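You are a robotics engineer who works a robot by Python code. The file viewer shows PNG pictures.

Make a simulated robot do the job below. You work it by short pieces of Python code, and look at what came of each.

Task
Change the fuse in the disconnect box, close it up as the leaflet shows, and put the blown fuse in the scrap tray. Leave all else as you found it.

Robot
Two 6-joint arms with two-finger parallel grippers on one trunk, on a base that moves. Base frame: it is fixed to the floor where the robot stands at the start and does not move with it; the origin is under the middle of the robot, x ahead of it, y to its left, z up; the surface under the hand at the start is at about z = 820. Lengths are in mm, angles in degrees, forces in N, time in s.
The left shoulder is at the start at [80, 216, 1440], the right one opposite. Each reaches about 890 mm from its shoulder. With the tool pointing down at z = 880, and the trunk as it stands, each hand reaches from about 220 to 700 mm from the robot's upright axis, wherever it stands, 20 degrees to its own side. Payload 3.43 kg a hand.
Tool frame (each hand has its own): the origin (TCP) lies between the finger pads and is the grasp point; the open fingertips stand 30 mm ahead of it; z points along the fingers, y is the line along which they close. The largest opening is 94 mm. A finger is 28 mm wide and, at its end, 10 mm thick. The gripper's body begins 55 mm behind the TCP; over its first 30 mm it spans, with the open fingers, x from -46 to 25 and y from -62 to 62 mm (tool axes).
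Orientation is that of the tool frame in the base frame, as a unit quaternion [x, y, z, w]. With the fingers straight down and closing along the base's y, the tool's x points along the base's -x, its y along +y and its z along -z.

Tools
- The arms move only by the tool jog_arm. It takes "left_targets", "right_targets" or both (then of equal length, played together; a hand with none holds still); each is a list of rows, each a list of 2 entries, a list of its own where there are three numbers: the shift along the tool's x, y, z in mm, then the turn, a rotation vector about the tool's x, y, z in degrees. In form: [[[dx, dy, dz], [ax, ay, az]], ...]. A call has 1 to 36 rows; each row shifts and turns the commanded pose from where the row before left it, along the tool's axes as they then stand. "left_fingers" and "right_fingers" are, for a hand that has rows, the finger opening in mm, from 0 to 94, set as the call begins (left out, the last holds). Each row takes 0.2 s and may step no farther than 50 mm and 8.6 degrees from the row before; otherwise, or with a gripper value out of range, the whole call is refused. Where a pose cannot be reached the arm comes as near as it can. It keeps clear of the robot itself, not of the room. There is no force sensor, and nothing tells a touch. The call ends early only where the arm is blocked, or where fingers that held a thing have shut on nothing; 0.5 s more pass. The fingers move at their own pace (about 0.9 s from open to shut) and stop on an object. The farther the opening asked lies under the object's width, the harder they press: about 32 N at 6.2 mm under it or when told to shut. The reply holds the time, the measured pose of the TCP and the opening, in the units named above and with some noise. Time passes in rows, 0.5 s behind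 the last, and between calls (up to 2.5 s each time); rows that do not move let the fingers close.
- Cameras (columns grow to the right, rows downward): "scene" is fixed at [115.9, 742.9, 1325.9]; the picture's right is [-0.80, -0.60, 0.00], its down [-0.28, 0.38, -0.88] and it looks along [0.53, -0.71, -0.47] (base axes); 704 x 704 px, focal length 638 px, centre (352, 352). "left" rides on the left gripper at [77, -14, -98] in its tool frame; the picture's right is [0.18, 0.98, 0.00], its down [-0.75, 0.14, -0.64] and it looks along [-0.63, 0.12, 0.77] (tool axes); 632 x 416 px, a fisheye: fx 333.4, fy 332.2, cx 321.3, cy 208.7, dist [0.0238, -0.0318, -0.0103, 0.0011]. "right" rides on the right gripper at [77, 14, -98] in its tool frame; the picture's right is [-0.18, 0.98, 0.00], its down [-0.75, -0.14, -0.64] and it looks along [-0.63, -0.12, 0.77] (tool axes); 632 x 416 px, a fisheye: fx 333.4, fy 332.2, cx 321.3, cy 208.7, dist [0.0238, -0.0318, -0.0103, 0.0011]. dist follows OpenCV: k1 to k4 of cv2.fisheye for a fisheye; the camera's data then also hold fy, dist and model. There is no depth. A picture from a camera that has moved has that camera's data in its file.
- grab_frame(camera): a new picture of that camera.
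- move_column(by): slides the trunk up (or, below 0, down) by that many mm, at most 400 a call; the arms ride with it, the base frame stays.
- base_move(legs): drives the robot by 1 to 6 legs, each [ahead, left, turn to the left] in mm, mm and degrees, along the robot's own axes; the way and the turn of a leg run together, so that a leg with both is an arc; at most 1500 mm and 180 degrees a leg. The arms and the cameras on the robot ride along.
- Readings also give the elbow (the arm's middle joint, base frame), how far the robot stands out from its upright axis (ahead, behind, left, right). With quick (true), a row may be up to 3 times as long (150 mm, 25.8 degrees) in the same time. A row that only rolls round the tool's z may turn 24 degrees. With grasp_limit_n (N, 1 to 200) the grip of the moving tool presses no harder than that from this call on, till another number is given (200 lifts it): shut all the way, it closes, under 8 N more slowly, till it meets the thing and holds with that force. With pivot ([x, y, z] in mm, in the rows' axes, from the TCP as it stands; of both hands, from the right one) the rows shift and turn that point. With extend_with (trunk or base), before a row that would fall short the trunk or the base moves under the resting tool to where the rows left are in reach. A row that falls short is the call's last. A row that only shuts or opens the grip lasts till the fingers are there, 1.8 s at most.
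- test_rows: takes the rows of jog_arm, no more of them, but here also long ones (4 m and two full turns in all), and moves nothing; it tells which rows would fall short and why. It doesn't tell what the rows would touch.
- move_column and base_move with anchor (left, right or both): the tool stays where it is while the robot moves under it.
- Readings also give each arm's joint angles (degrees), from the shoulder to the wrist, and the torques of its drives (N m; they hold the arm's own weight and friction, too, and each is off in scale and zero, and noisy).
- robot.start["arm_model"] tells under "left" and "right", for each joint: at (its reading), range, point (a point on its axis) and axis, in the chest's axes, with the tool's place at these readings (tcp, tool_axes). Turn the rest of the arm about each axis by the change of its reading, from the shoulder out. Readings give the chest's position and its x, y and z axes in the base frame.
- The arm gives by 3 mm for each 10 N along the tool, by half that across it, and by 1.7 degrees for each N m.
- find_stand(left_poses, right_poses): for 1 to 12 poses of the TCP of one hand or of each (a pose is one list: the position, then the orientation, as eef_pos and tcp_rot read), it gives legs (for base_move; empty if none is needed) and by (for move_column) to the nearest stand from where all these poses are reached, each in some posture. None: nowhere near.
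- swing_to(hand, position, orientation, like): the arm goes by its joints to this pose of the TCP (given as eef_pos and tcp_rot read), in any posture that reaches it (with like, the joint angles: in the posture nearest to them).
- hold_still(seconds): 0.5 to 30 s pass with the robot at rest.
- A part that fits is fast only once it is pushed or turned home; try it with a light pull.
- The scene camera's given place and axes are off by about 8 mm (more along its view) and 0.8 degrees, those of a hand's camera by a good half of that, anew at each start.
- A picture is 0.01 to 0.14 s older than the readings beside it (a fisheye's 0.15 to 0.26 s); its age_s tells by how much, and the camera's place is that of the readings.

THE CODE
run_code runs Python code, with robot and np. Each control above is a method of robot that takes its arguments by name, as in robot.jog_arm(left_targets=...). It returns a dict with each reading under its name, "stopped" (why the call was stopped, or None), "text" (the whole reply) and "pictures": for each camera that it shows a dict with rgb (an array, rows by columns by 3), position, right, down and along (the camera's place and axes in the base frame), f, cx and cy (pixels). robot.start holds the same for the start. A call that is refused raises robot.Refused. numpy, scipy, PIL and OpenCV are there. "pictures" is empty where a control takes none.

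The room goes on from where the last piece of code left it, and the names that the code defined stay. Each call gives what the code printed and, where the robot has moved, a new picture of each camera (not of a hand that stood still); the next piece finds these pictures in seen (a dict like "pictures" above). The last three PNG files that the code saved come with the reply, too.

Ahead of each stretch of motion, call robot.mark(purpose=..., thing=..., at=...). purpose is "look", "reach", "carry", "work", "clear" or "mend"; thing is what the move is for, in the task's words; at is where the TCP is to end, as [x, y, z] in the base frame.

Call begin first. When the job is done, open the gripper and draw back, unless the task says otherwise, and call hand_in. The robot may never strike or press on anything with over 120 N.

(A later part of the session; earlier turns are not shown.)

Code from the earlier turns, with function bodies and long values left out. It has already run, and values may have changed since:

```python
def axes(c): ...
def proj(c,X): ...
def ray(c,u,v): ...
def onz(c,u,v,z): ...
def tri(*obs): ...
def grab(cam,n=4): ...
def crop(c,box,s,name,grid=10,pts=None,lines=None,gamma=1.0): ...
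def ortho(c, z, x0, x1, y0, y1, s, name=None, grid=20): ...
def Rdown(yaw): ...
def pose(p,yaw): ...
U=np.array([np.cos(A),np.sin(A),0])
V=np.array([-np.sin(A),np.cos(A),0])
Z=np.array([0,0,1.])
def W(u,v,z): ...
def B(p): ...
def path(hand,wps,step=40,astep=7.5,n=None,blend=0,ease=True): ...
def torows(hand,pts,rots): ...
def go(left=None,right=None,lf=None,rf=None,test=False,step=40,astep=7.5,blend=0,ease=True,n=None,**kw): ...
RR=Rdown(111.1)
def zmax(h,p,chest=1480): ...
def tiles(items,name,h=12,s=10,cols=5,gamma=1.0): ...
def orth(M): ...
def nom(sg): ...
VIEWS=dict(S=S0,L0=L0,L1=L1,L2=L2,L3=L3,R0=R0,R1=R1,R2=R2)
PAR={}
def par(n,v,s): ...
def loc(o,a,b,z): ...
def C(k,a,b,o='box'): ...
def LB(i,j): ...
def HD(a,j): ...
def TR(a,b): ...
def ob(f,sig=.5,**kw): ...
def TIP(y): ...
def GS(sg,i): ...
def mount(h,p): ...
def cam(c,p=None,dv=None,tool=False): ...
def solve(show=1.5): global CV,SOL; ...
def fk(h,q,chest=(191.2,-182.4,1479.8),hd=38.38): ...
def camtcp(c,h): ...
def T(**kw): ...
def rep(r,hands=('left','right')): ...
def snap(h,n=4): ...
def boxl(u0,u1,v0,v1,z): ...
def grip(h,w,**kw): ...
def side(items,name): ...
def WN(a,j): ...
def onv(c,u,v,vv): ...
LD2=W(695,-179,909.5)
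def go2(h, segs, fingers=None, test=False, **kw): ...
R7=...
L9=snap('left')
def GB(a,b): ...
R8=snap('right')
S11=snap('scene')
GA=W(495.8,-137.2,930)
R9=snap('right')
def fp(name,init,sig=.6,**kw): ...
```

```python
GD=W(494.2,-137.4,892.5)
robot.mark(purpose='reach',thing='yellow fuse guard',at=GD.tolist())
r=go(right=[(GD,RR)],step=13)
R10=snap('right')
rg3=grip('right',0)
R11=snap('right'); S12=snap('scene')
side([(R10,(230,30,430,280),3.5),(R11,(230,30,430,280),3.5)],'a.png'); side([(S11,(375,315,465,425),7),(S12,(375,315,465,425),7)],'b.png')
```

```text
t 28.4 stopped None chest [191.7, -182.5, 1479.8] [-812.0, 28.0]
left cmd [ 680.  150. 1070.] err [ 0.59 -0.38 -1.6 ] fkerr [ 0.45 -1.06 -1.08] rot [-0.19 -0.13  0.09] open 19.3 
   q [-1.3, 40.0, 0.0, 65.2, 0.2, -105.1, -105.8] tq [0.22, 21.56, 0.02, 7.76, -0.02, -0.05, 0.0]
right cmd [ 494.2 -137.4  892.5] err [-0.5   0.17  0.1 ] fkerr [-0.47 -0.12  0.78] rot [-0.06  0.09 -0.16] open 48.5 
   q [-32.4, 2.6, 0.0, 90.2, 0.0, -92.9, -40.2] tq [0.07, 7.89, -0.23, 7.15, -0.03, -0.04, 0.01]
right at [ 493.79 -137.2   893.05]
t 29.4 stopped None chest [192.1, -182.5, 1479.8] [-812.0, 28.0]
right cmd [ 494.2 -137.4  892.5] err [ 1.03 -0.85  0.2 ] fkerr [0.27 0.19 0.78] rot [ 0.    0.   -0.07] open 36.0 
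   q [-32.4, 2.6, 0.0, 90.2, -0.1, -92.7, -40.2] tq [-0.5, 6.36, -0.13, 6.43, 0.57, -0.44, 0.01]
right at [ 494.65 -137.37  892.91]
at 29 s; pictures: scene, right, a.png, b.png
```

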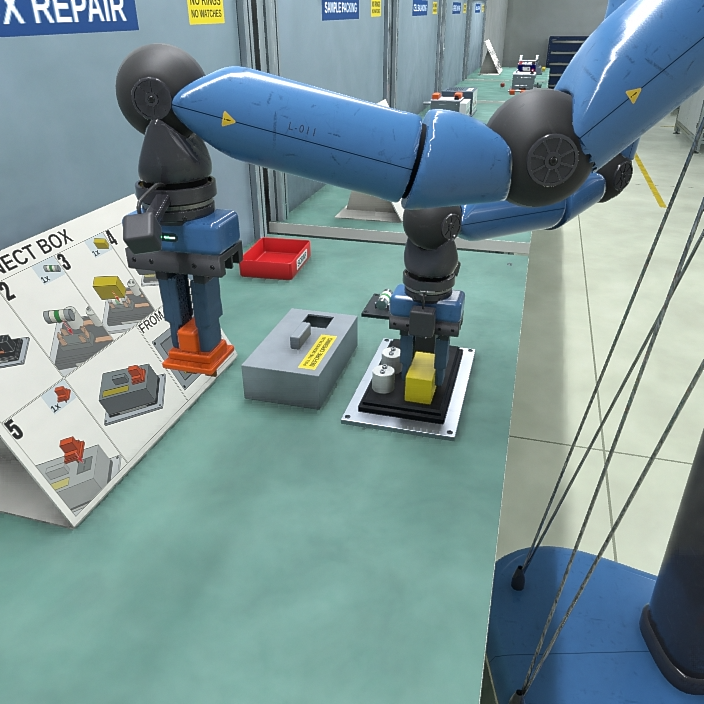

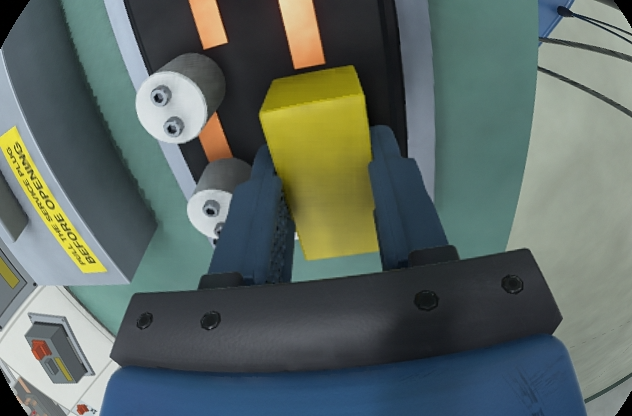

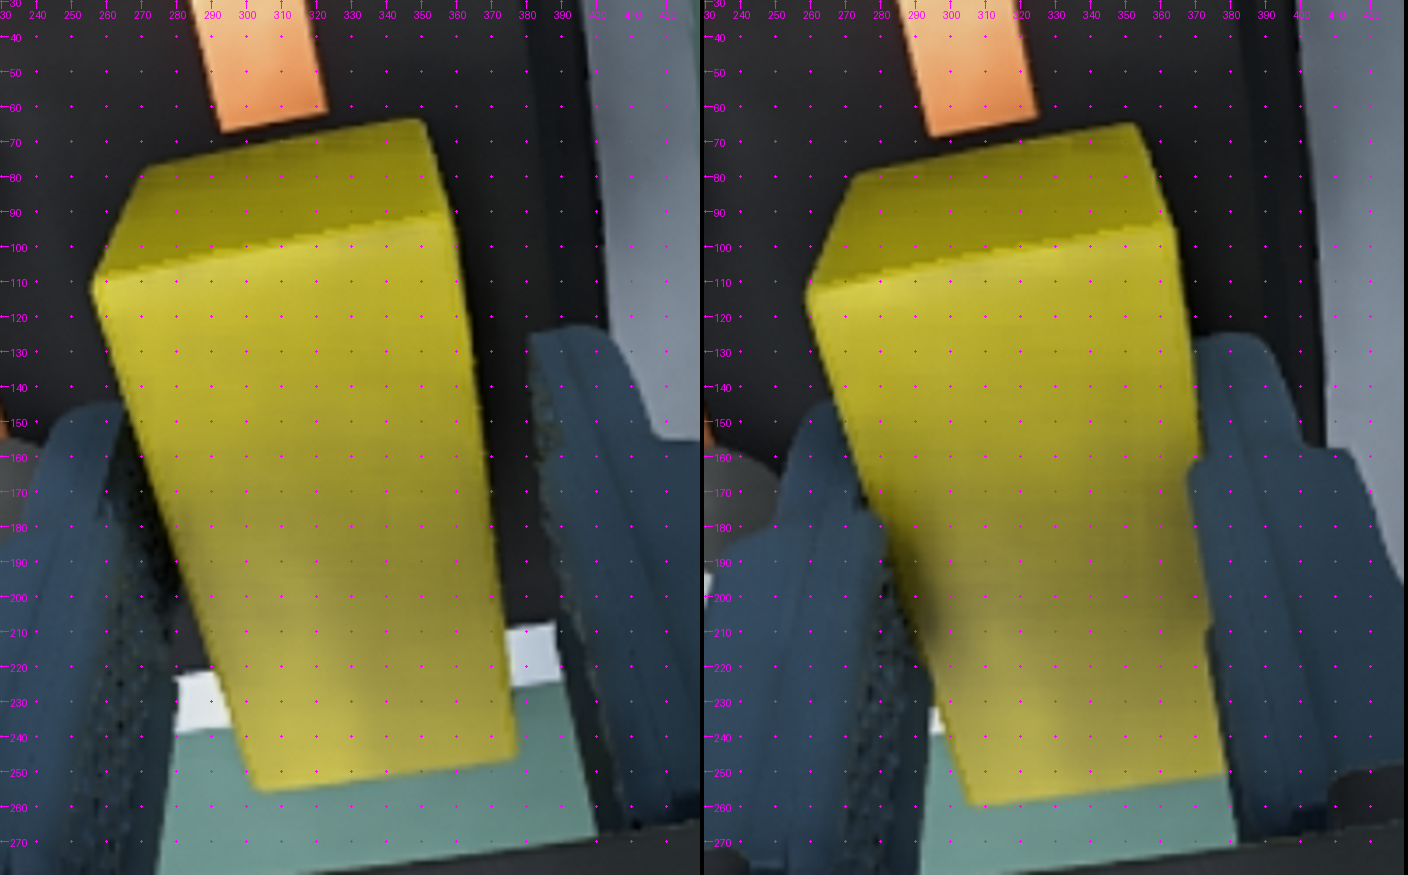

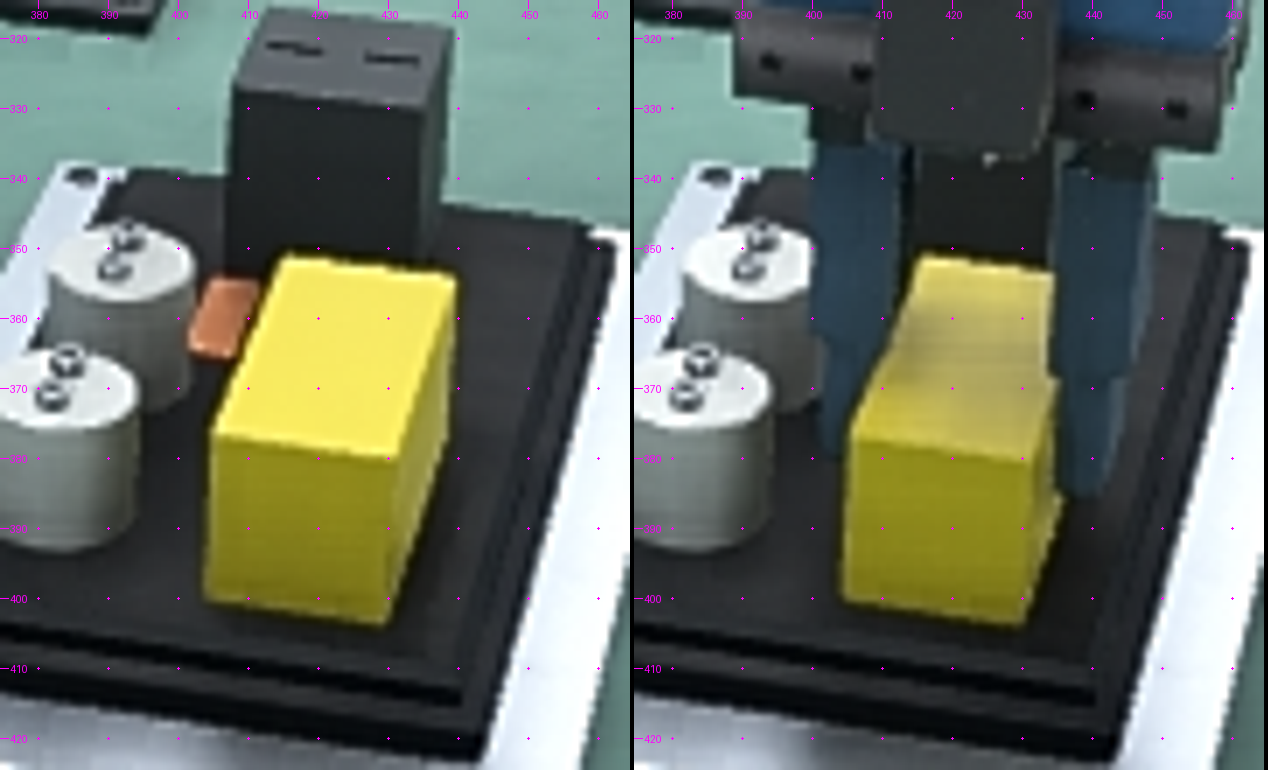

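```python
robot.mark(purpose='work',thing='yellow fuse guard',at=(GD+50*Z).tolist())
r=go(right=[(GD+50*Z+.3*U,RR)],step=9)
R12=snap('right'); S13=snap('scene')
side([(R11,(230,30,430,280),3.5),(R12,(230,30,430,280),3.5)],'a.png'); side([(S13,(365,300,475,425),8)],'b.png')
GD2=W(505,-385,867.3)
sg=[([(W(495,-150,962),RR),(W(503,-345,962),RR),(W(505,-385,925),RR),(GD2+12*Z,RR)],38,.6),([(GD2,RR)],5,0)]
go2('right',sg,test=True)
```

```text
t 31.3 stopped None chest [191.6, -182.3, 1479.8] [-812.0, 28.0]
left cmd [ 680.  150. 1070.] err [ 0.54 -0.25 -1.6 ] fkerr [ 0.45 -1.06 -1.08] rot [-0.19 -0.13  0.09] open 19.3 
   q [-1.3, 40.0, 0.0, 65.2, 0.2, -105.1, -105.8] tq [0.11, 21.24, -0.09, 7.87, 0.02, -0.02, -0.03]
right cmd [ 494.5 -137.4  942.5] err [ 0.45 -0.74  0.2 ] fkerr [-0.08  0.71  0.58] rot [-0.06  0.09 -0.07] open 36.0 
   q [-32.4, 2.8, 0.0, 98.9, 0.0, -101.7, -40.2] tq [0.29, 8.5, 0.31, 7.01, -0.12, -0.16, 0.02]
right at [ 494.62 -136.88  942.8 ]
13 every row is in reach
at 31 s; pictures: scene, right, a.png, b.png
```

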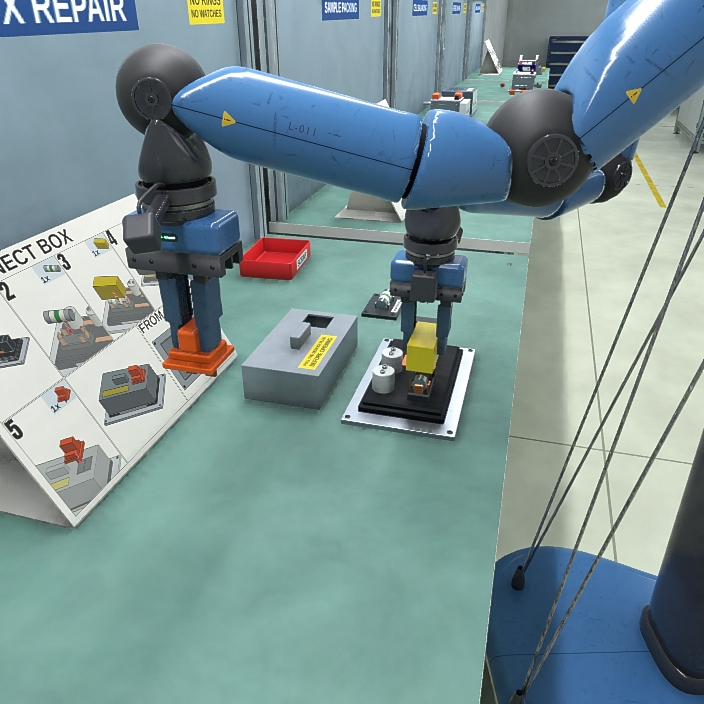

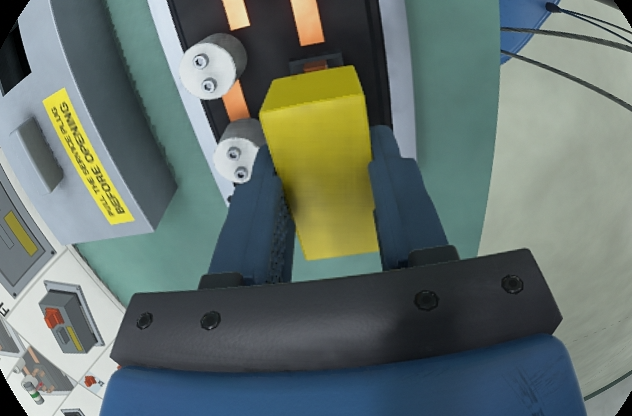

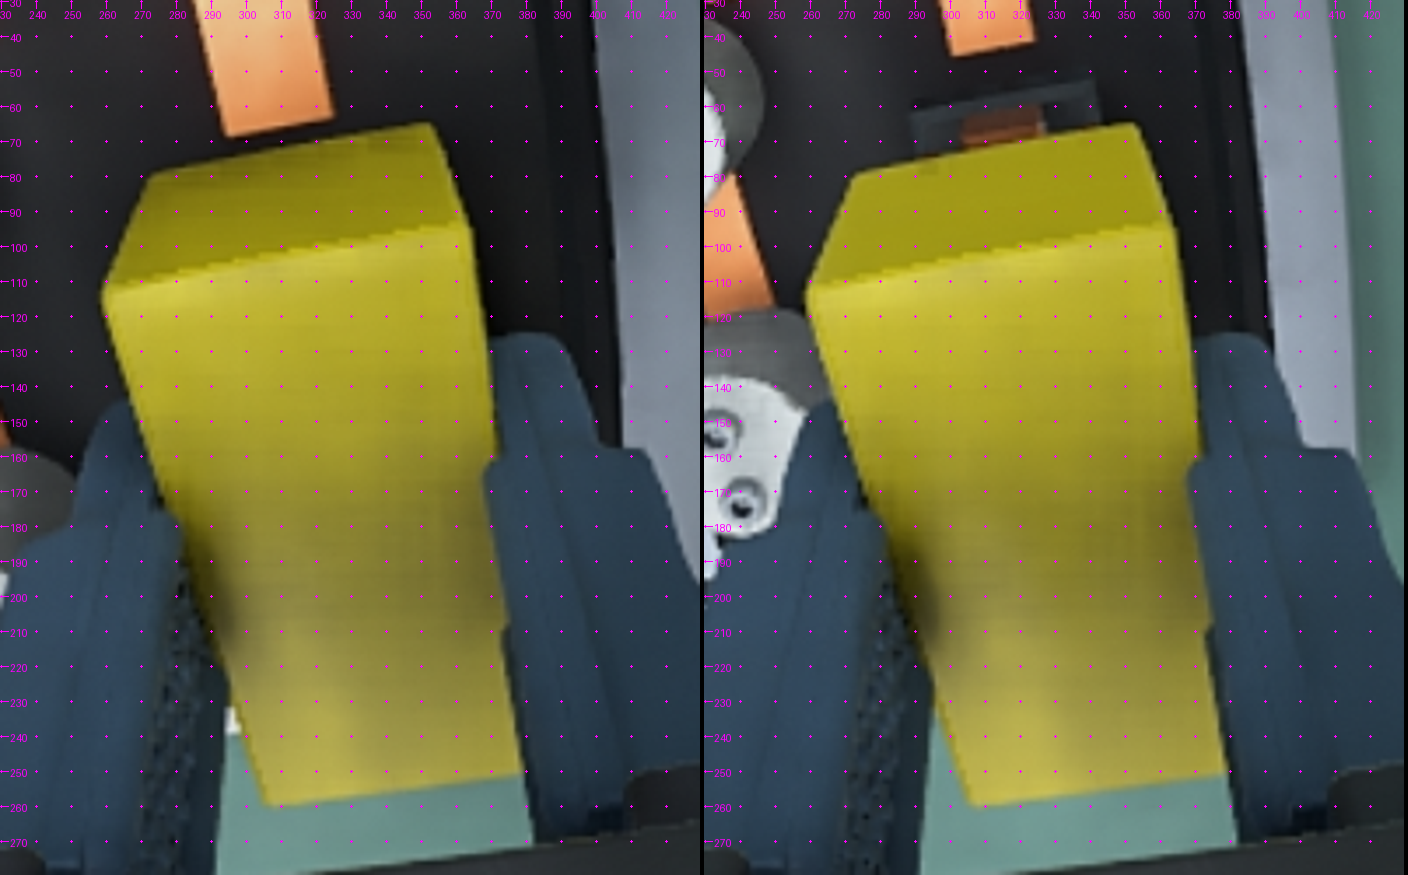

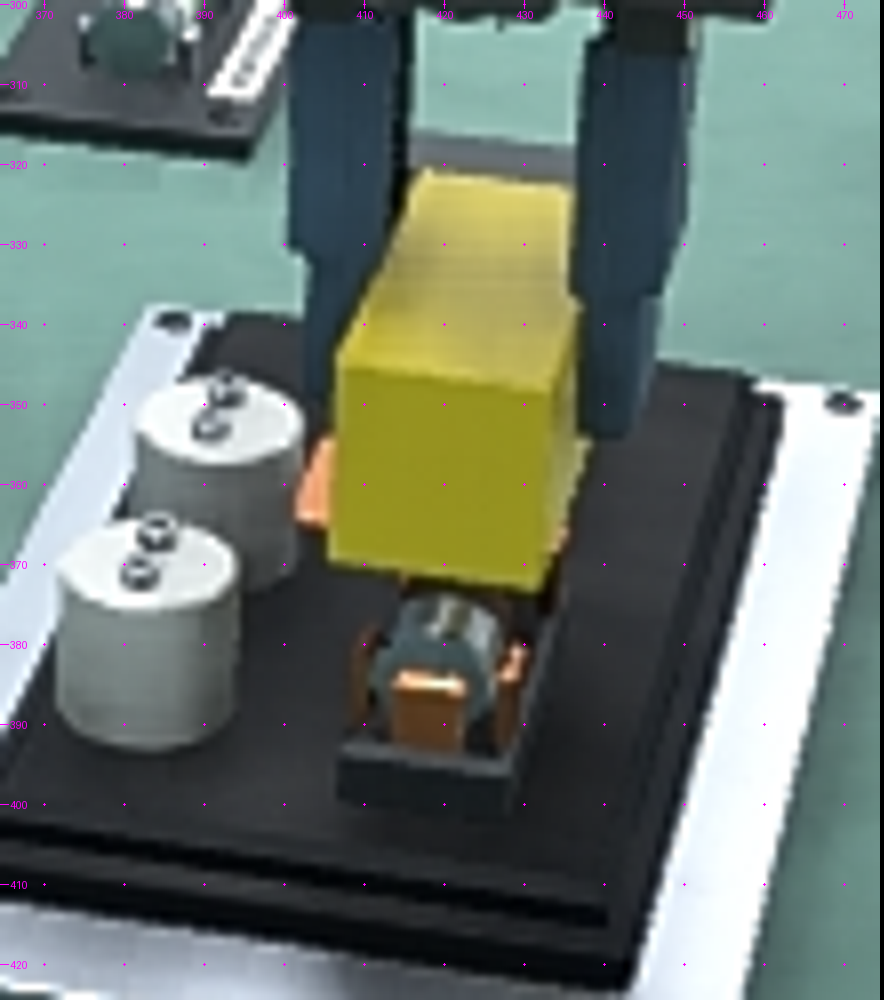

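```python
robot.mark(purpose='carry',thing='yellow fuse guard',at=GD2.tolist())
r=go2('right',sg)
R13=snap('right'); S14=snap('scene')
side([(R11,(230,30,430,280),3.5),(R13,(230,30,430,280),3.5)],'a.png'); side([(S14,(365,270,485,425),7)],'b.png')
```

```text
t 34.3 stopped None chest [191.8, -182.5, 1479.8] [-812.0, 28.0]
right cmd [ 505.  -385.   867.3] err [ 1.32  1.3  -0.2 ] fkerr [ 1.28  1.12 -0.17] rot [ 0.03  0.16 -0.16] open 36.0 
   q [8.9, -15.3, 0.0, 103.2, 0.0, -87.9, -81.5] tq [0.96, 1.92, 0.03, 6.56, -0.06, -0.12, -0.01]
right at [ 506.24 -383.63  866.95]
at 34 s; pictures: scene, right, a.png, b.png
```

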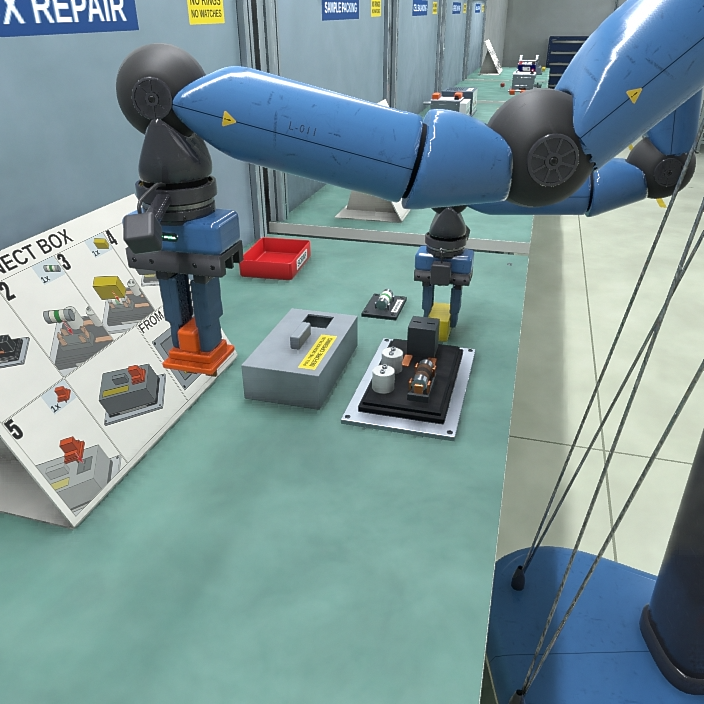

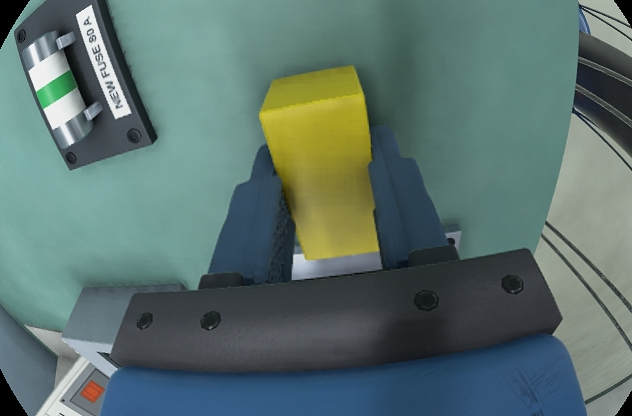

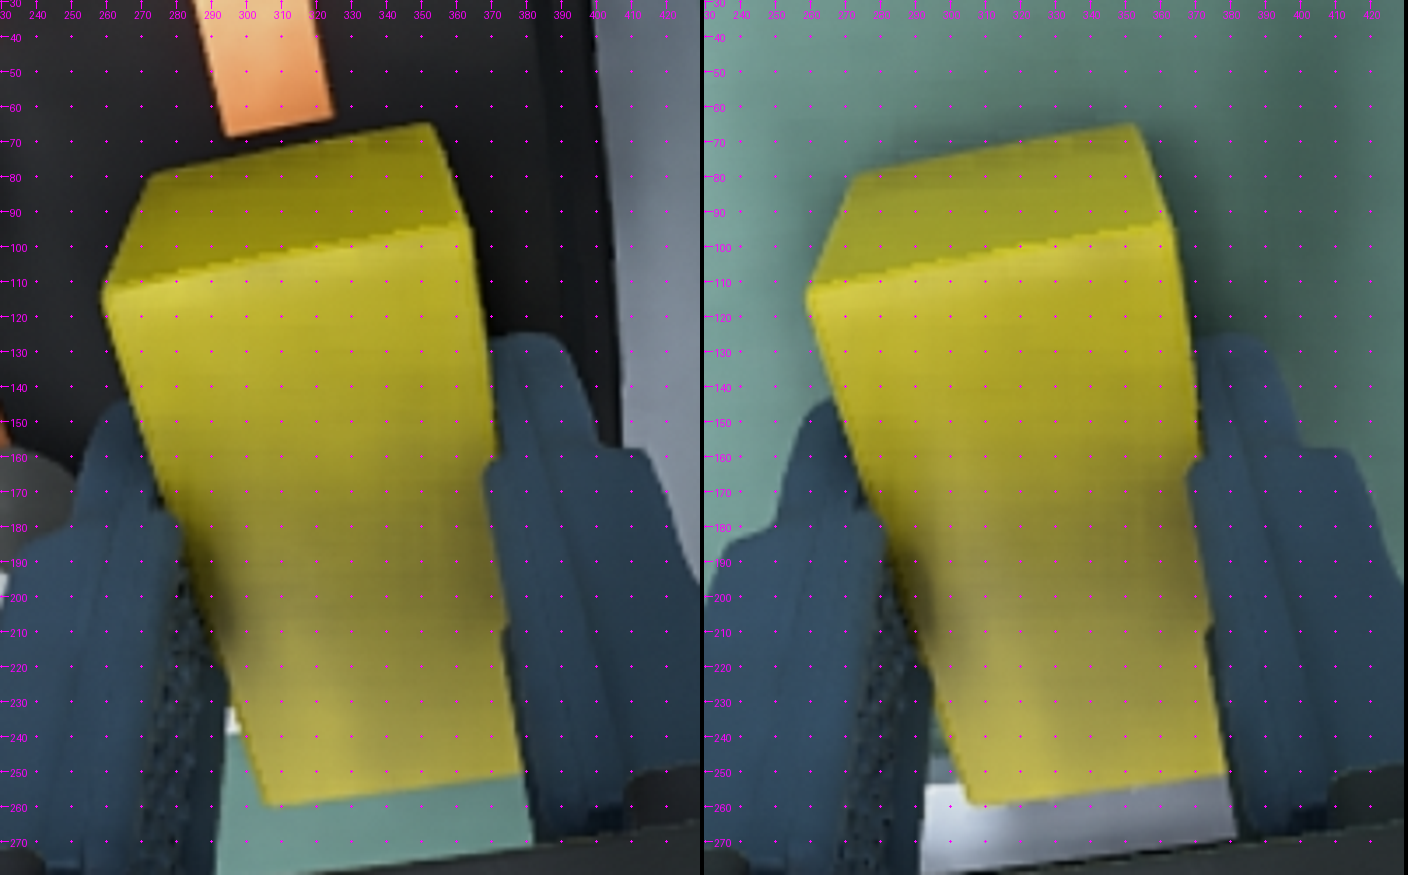

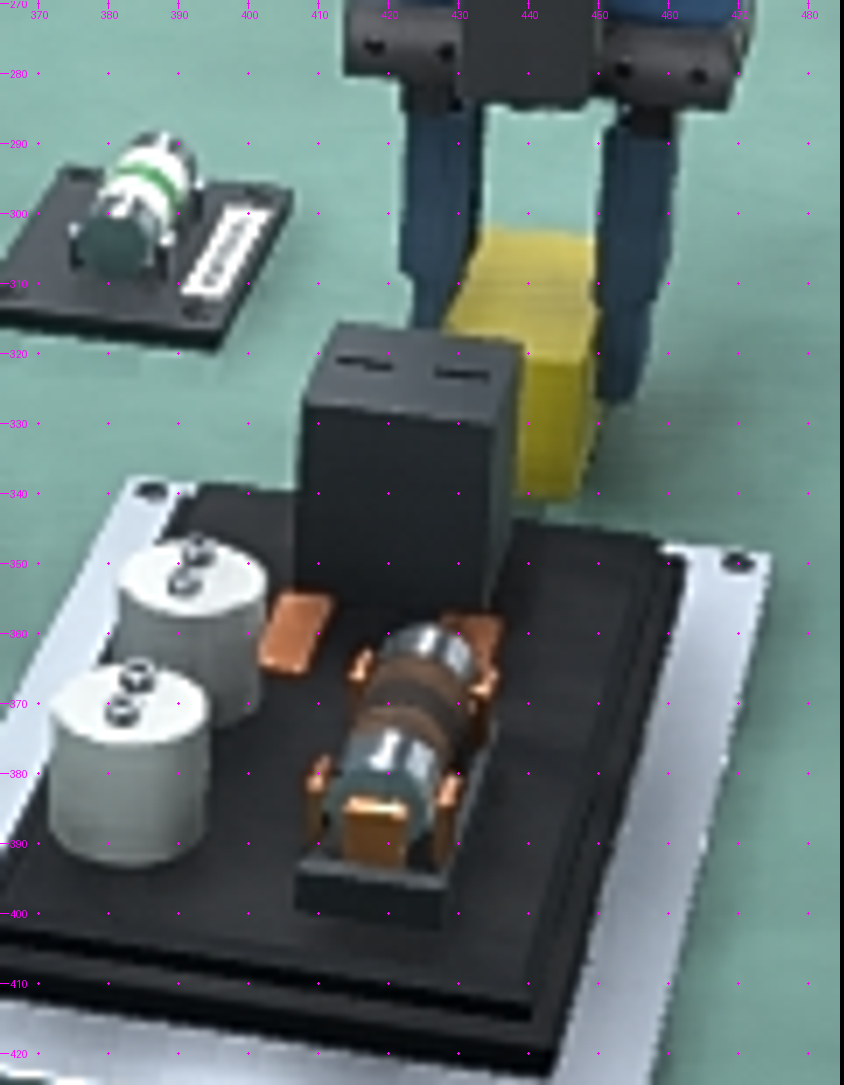

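```python
robot.mark(purpose='clear',thing='yellow fuse guard',at=GD2.tolist())
r=grip('right',46)
R14=snap('right'); S15=snap('scene')
FA=W(494.6,-137.4,925)
robot.mark(purpose='reach',thing='blown fuse',at=FA.tolist())
r=go2('right',[([(GD2+45*Z,RR),(W(503,-345,948),RR),(W(495,-175,946),RR),(FA,RR)],36,.5)])
R15=snap('right')
side([(R13,(230,30,430,280),3.5),(R14,(230,30,430,280),3.5)],'a.png')
crop(R15,(180,20,420,220),5.5,'b.png')
crop(R14,(0,0,170,180),6,'c.png')
```

```text
t 35.1 stopped None chest [191.7, -182.6, 1479.8] [-812.0, 28.0]
right cmd [ 505.  -385.   867.3] err [-0.42  0.69 -0.8 ] fkerr [ 0.57  1.02 -0.62] rot [-0.09 -0.06 -0.16] open 46.5 
   q [8.9, -15.4, 0.0, 103.2, 0.0, -87.8, -81.5] tq [0.95, 2.79, 0.14, 6.49, -0.04, -0.05, 0.02]
right at [ 505.37 -383.76  866.46]
t 37.8 stopped None chest [191.7, -182.5, 1479.8] [-812.0, 28.0]
right cmd [ 494.6 -137.4  925. ] err [ 0.43  0.84 -1.7 ] fkerr [-1.31  1.84 -0.95] rot [-0.09 -0.06 -0.16] open 46.5 
   q [-32.7, 2.7, 0.0, 95.6, -0.1, -98.4, -40.0] tq [0.99, 7.79, 0.2, 6.81, 0.05, -0.07, 0.01]
right at [ 493.77 -135.69  923.68]
at 38 s; pictures: scene, right, a.png, b.png, c.png
```

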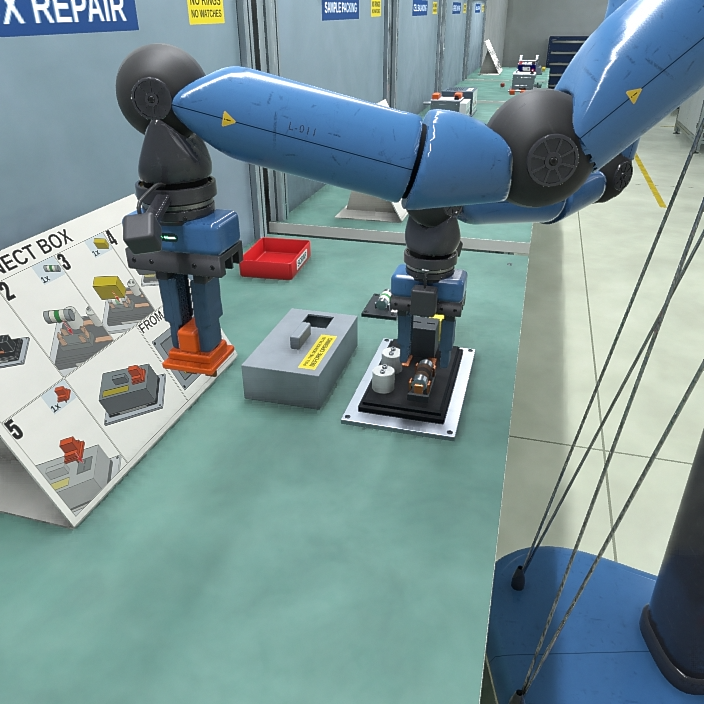

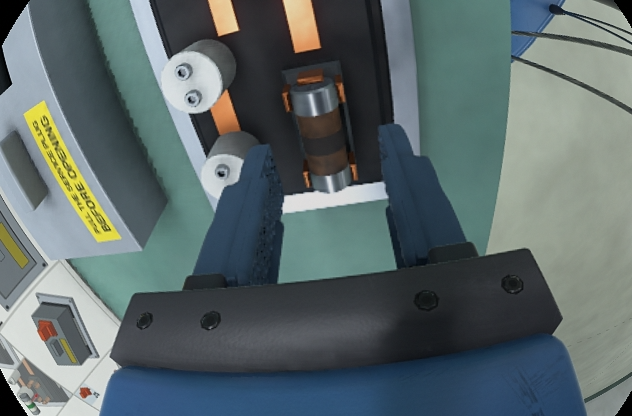

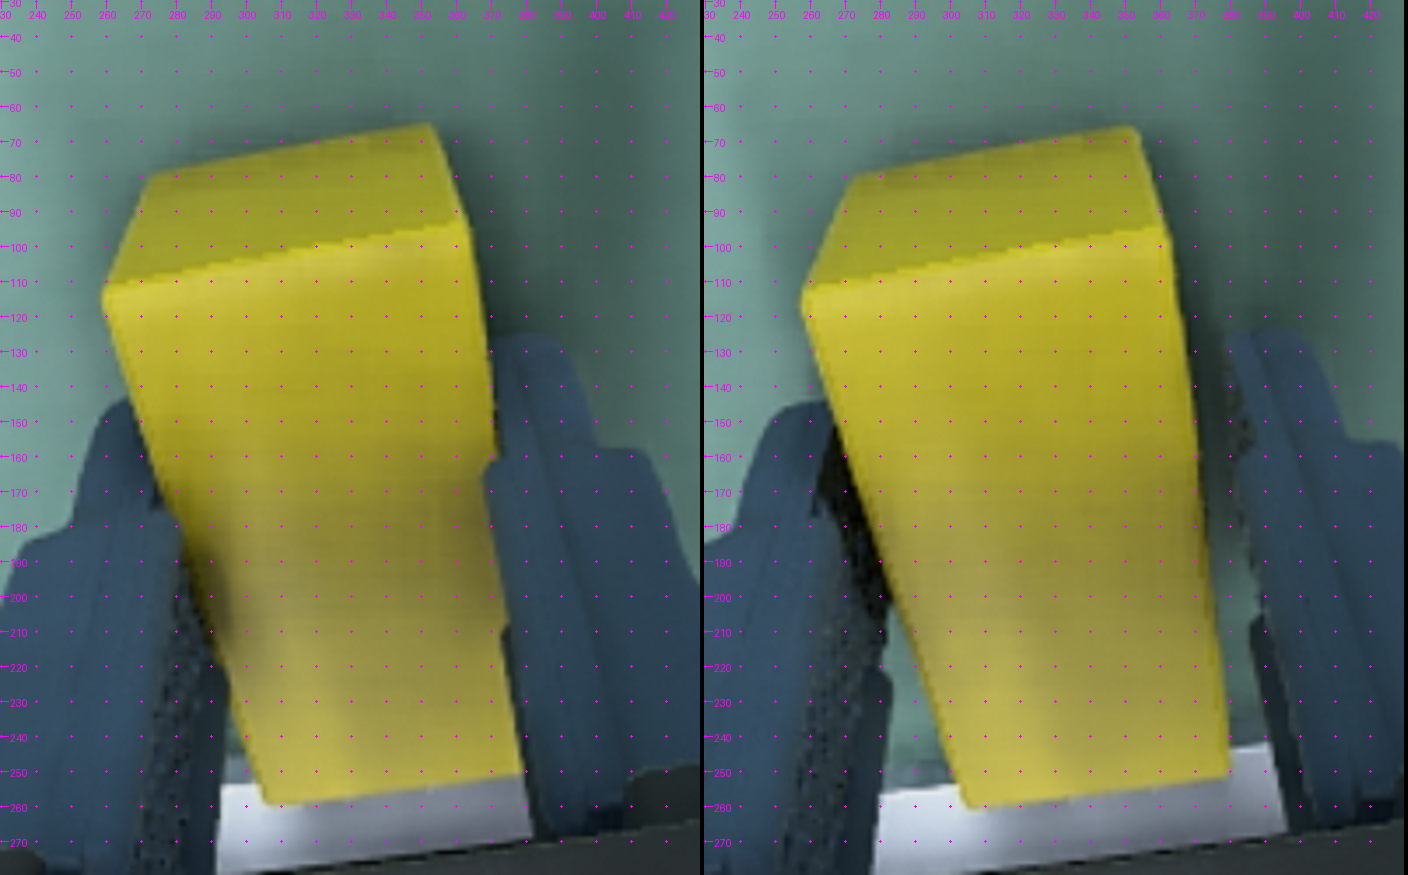

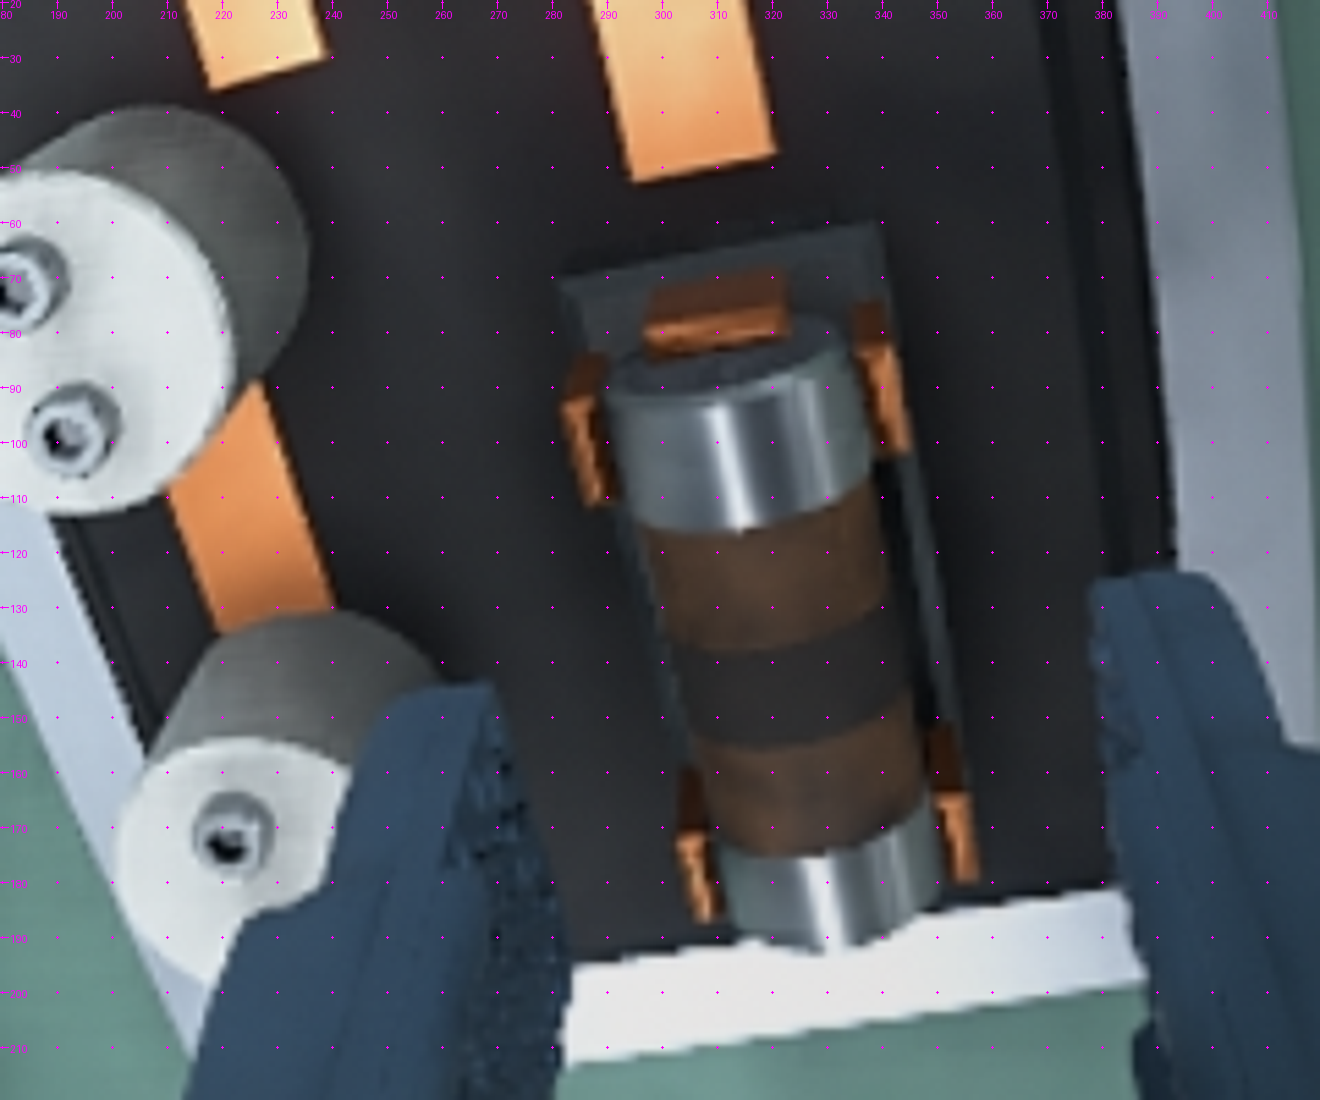

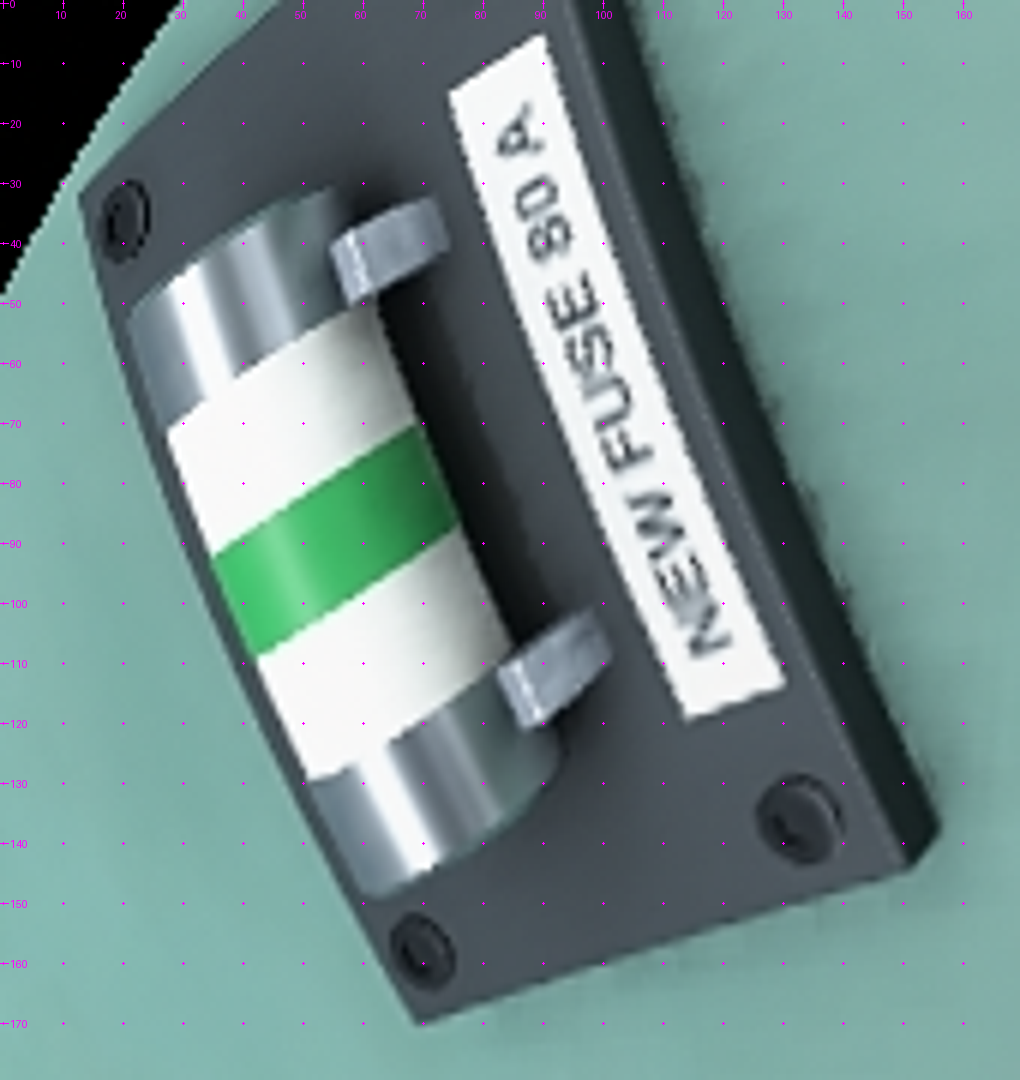

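```python
VIEWS.update(R14=R14,R15=R15)
fp('t1',0,R15=(181.5,72.3));fp('t2',0,R15=(191.8,99.2));fp('t3',0,R15=(221.3,173));fp('c1',0,R15=(217.7,36.2));fp('c2',0,R15=(239.5,30));fp('c3',0,R15=(294.5,53));fp('c4',0,R15=(321,47.7))
ob(C('sps',-1,1,'sp'),1,R14=(132.3,136));ob(C('sps',1,1,'sp'),1,R14=(69.7,158));ob(C('sps',1,-1,'sp'),1,R14=(20.2,36.3))
ob(C('spl',-1,1,'sp'),.8,R14=(150.8,144.8));ob(C('spl',1,1,'sp'),.8,R14=(68.6,170.6));ob(C('spl',1,-1,'sp'),.8,R14=(12.2,31.6))
par('cl',[14,27,868],50)
ob(C('cl',1,1,'gd'),.8,R15=(305.8,187.6),S=(408.3,381.3));ob(C('cl',-1,1,'gd'),.8,R15=(357.8,179.8),S=(429.3,384));ob(C('cl',1,-1,'gd'),.8,R15=(281.5,92),S=(415.7,362.3));ob(C('cl',-1,-1,'gd'),.8,R15=(341.5,81.3),S=(435.8,365))
solve()
def cyl(c,yaw=0,r=11.1,L=58,rings=(-29,-17.5,-5,5,17.5,29)):
    a=np.radians(yaw); ax=V*np.cos(a)-U*np.sin(a); n=U*np.cos(a)+V*np.sin(a); ls=[]; t=np.linspace(0,2*np.pi,25)
    for s in rings:
        p=c+s*ax+r*(np.outer(np.cos(t),n)+np.outer(np.sin(t),Z)); ls+=[(p[i],p[i+1]) for i in range(24)]
    return ls
g=SOL['gd']; FZ=866; ls=cyl(W(g[0],g[1],FZ))
side([(CV['R15'],(270,55,370,205),6,dict(lines=ls)),(dict(CV['S'],rgb=S15['rgb']),(400,350,445,405),15,dict(lines=ls))],'a.png')
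s=SOL['sp']; ls=cyl(W(s[0]+6,s[1],838))
side([(CV['R14'],(0,20,110,170),5,dict(lines=ls)),(CV['R2'],(170,35,240,135),7,dict(lines=ls)),(dict(CV['S'],rgb=S15['rgb']),(368,280,400,320),13,dict(lines=ls))],'b.png')
```

```text
left [-0.11 -1.98 -3.1  -0.22  0.52 -0.33] +- [0.52 0.3  0.77 0.09 0.13 0.1 ]
right [ 0.23 -2.49  2.3   0.12  0.21  0.03] +- [0.53 0.25 0.76 0.09 0.13 0.11]
scene [ 0.75  0.55  1.66  0.44 -0.28 -0.2 ] +- [2.39 2.42 3.14 0.16 0.16 0.12]
box [ 515.88 -186.17   -0.1 ] +- [0.31 0.36 0.1 ]
scr [ 71.96 121.38 825.36] +- [0.24 0.36 1.01]
pl [ 79.51 129.41 824.36] +- [0.35 0.43 1.08]
lid [ 58.74 104.25 892.49] +- [0.26 0.35 0.92]
lab [-49.01 -22.86  89.31 -20.51] +- [0.23 0.2  0.38 0.36]
hd [  6.92  39.23 -14.08 913.88  -0.27] +- [0.21 0.67 0.47 1.   0.29]
tip [14.52 30.06] +- [0.42 0.67]
gs [ 25.13  21.08  38.43 -62.23] +- [0.68 0.27 0.47 0.85]
sp [ 625.57 -455.85   -0.05] +- [0.71 0.59 0.22]
sps [ 25.86  41.86 825.31] +- [0.31 0.32 1.28]
spl [ 33.69  49.69 824.29] +- [0.28 0.31 1.26]
tr [ 913.01 -616.37    3.64   58.82   78.07  858.26] +- [ 7.33 13.92  1.42  1.64  4.22  5.32]
vL0 [ 0.2  -0.02 -0.07  0.01 -0.06 -0.03]
vL1 [-0.21 -0.18 -0.1  -0.01  0.04 -0.05]
vL2 [-1.1   0.74  0.42  0.18  0.14  0.02]
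vL3 [-0.04 -3.45  0.17 -0.07 -0.01  0.07]
vR0 [-0.05  0.48 -0.29  0.08  0.04  0.04]
vR1 [ 0. -0.  0. -0.  0. -0.]
vR2 [ 0.13  0.23  0.57  0.08 -0.02 -0.02]
win [ 23.06 -43.46 -89.18] +- [0.15 0.42 1.5 ]
vR3 [ 1.   -0.27 -0.45 -0.   -0.05 -0.03]
vL4 [ 0.24 -0.06 -0.02 -0.   -0.01 -0.01]
vL6 [-0.3   0.26 -0.14  0.02  0.02  0.01]
gd [ 495.69 -136.54   -0.22] +- [0.37 0.47 0.21]
gt [ 18.35  38.32 882.06] +- [0.14 0.22 0.97]
gb [843.59] +- [1.14]
vR7 [-0.07  0.36  0.28  0.04  0.04 -0.03]
vL9 [ 0.06 -0.08  0.04 -0.02 -0.02  0.01]
t1 [ 550.91 -187.96  875.23] +- [0.42 0.5  1.  ]
t2 [ 550.61 -174.03  875.33] +- [0.42 0.5  1.  ]
t3 [ 550.69 -131.27  875.36] +- [0.43 0.54 1.  ]
t4 [ 550.7  -117.38  875.26] +- [0.72 0.8  1.09]
c1 [ 539.54 -195.86  843.8 ] +- [0.43 0.51 1.08]
c2 [ 527.46 -195.96  843.69] +- [0.42 0.51 1.09]
c3 [ 502.66 -176.89  843.87] +- [0.43 0.53 1.2 ]
c4 [ 488.69 -177.08  844.21] +- [0.45 0.54 1.24]
vR9 [ 0.88  0.98  0.94 -0.01 -0.07  0.03]
cl [ 14.35  28.24 868.82] +- [0.21 0.26 1.04]
vR14 [-0.17 -0.19 -0.16 -0.01  0.01 -0.01]
vR15 [-0.54 -0.71 -1.43 -0.02  0.08 -0.07]
rms 0.40646273163892394
R9 [287.5  60.7] [-1.22 -0.59]
right [271.  143.3] [ 1.01 -0.47]
right [375.5 126. ] [-0.95  0.19]
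at 38 s; pictures: a.png, b.png
```

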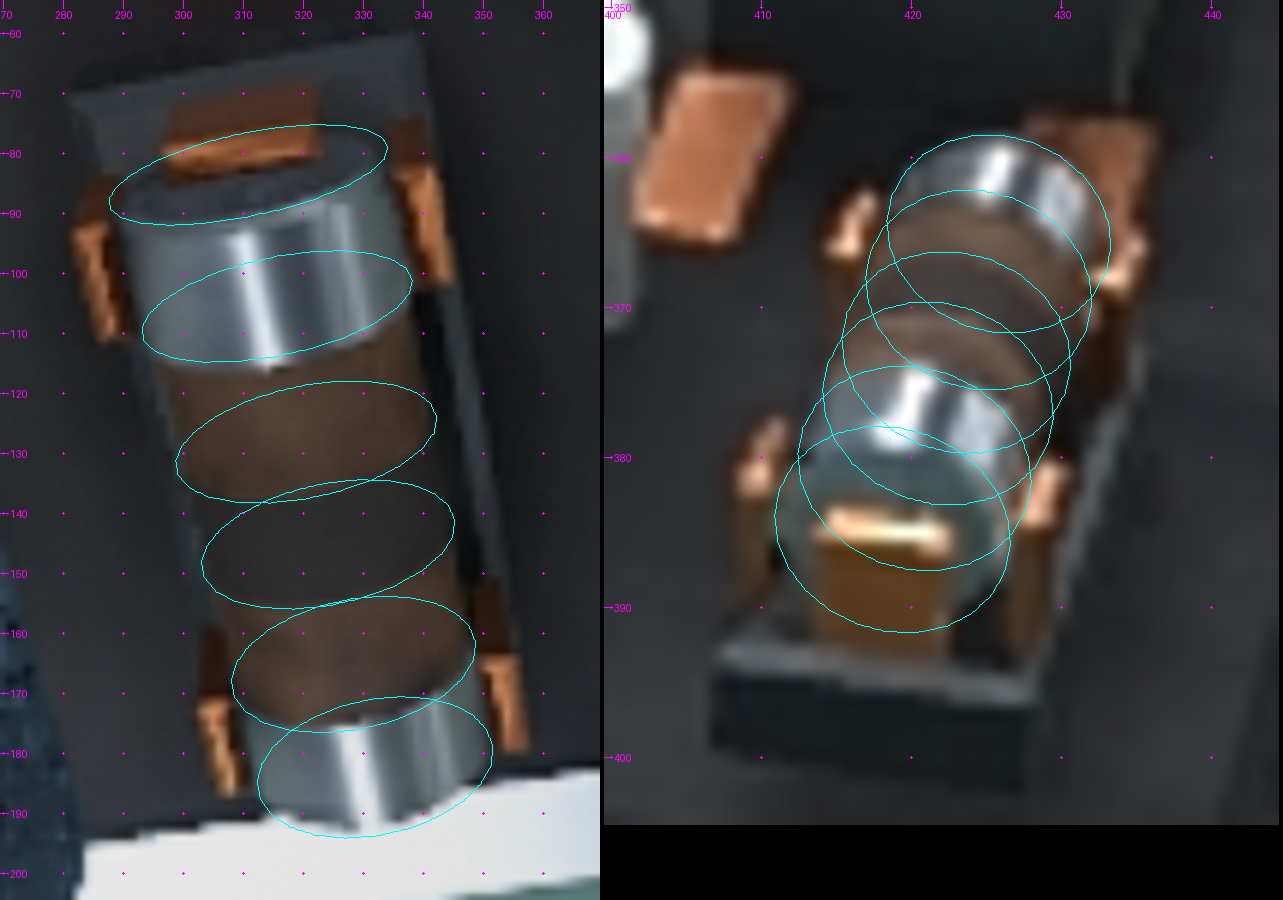

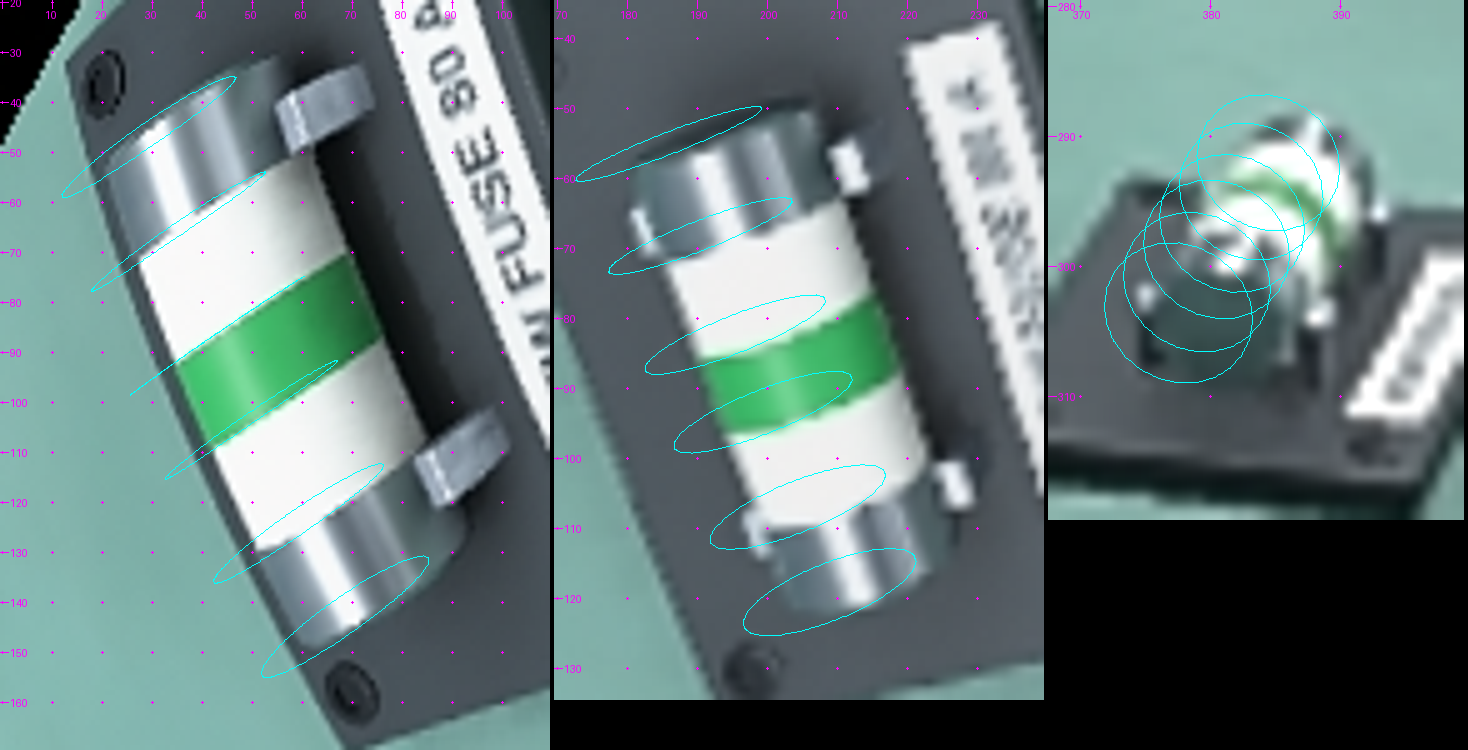

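```python
FU=W(495,-137,887.5)
robot.mark(purpose='reach',thing='blown fuse',at=FU.tolist())
r=go(right=[(FU,RR)],step=13)
R16=snap('right')
rg4=grip('right',0)
R17=snap('right'); S16=snap('scene')
side([(R16,(230,30,430,280),3.5),(R17,(230,30,430,280),3.5)],'a.png'); side([(S15,(375,315,465,425),7),(S16,(375,315,465,425),7)],'b.png')
```

```text
t 39.3 stopped None chest [191.7, -182.4, 1479.8] [-812.0, 28.0]
left cmd [ 680.  150. 1070.] err [ 0.59 -0.38 -1.6 ] fkerr [ 0.45 -1.06 -1.08] rot [-0.19 -0.13  0.09] open 19.3 
   q [-1.3, 40.0, 0.0, 65.2, 0.2, -105.1, -105.8] tq [-0.06, 21.44, -0.17, 7.85, 0.02, -0.08, 0.0]
right cmd [ 495.  -137.   887.5] err [ 0.66  1.8  -1.1 ] fkerr [ 0.01  3.   -1.42] rot [ 0.    0.   -0.16] open 46.5 
   q [-32.6, 3.2, 0.0, 88.2, 0.0, -91.4, -40.0] tq [0.24, 8.23, -0.06, 6.76, -0.05, -0.04, -0.01]
right at [ 495.34 -133.91  886.12]
t 40.0 stopped None chest [191.6, -182.1, 1480.3] [-812.0, 28.0]
right cmd [ 495.  -137.   887.5] err [ 1.58  2.52 -1.8 ] fkerr [-0.4   2.52 -1.52] rot [ 0.    0.   -0.16] open 29.9 
   q [-32.6, 3.1, 0.0, 88.3, 0.0, -91.4, -40.1] tq [-0.69, 7.51, -0.01, 7.01, 0.11, -0.48, 0.05]
right at [ 495.32 -134.47  885.77]
at 40 s; pictures: scene, right, a.png, b.png
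```

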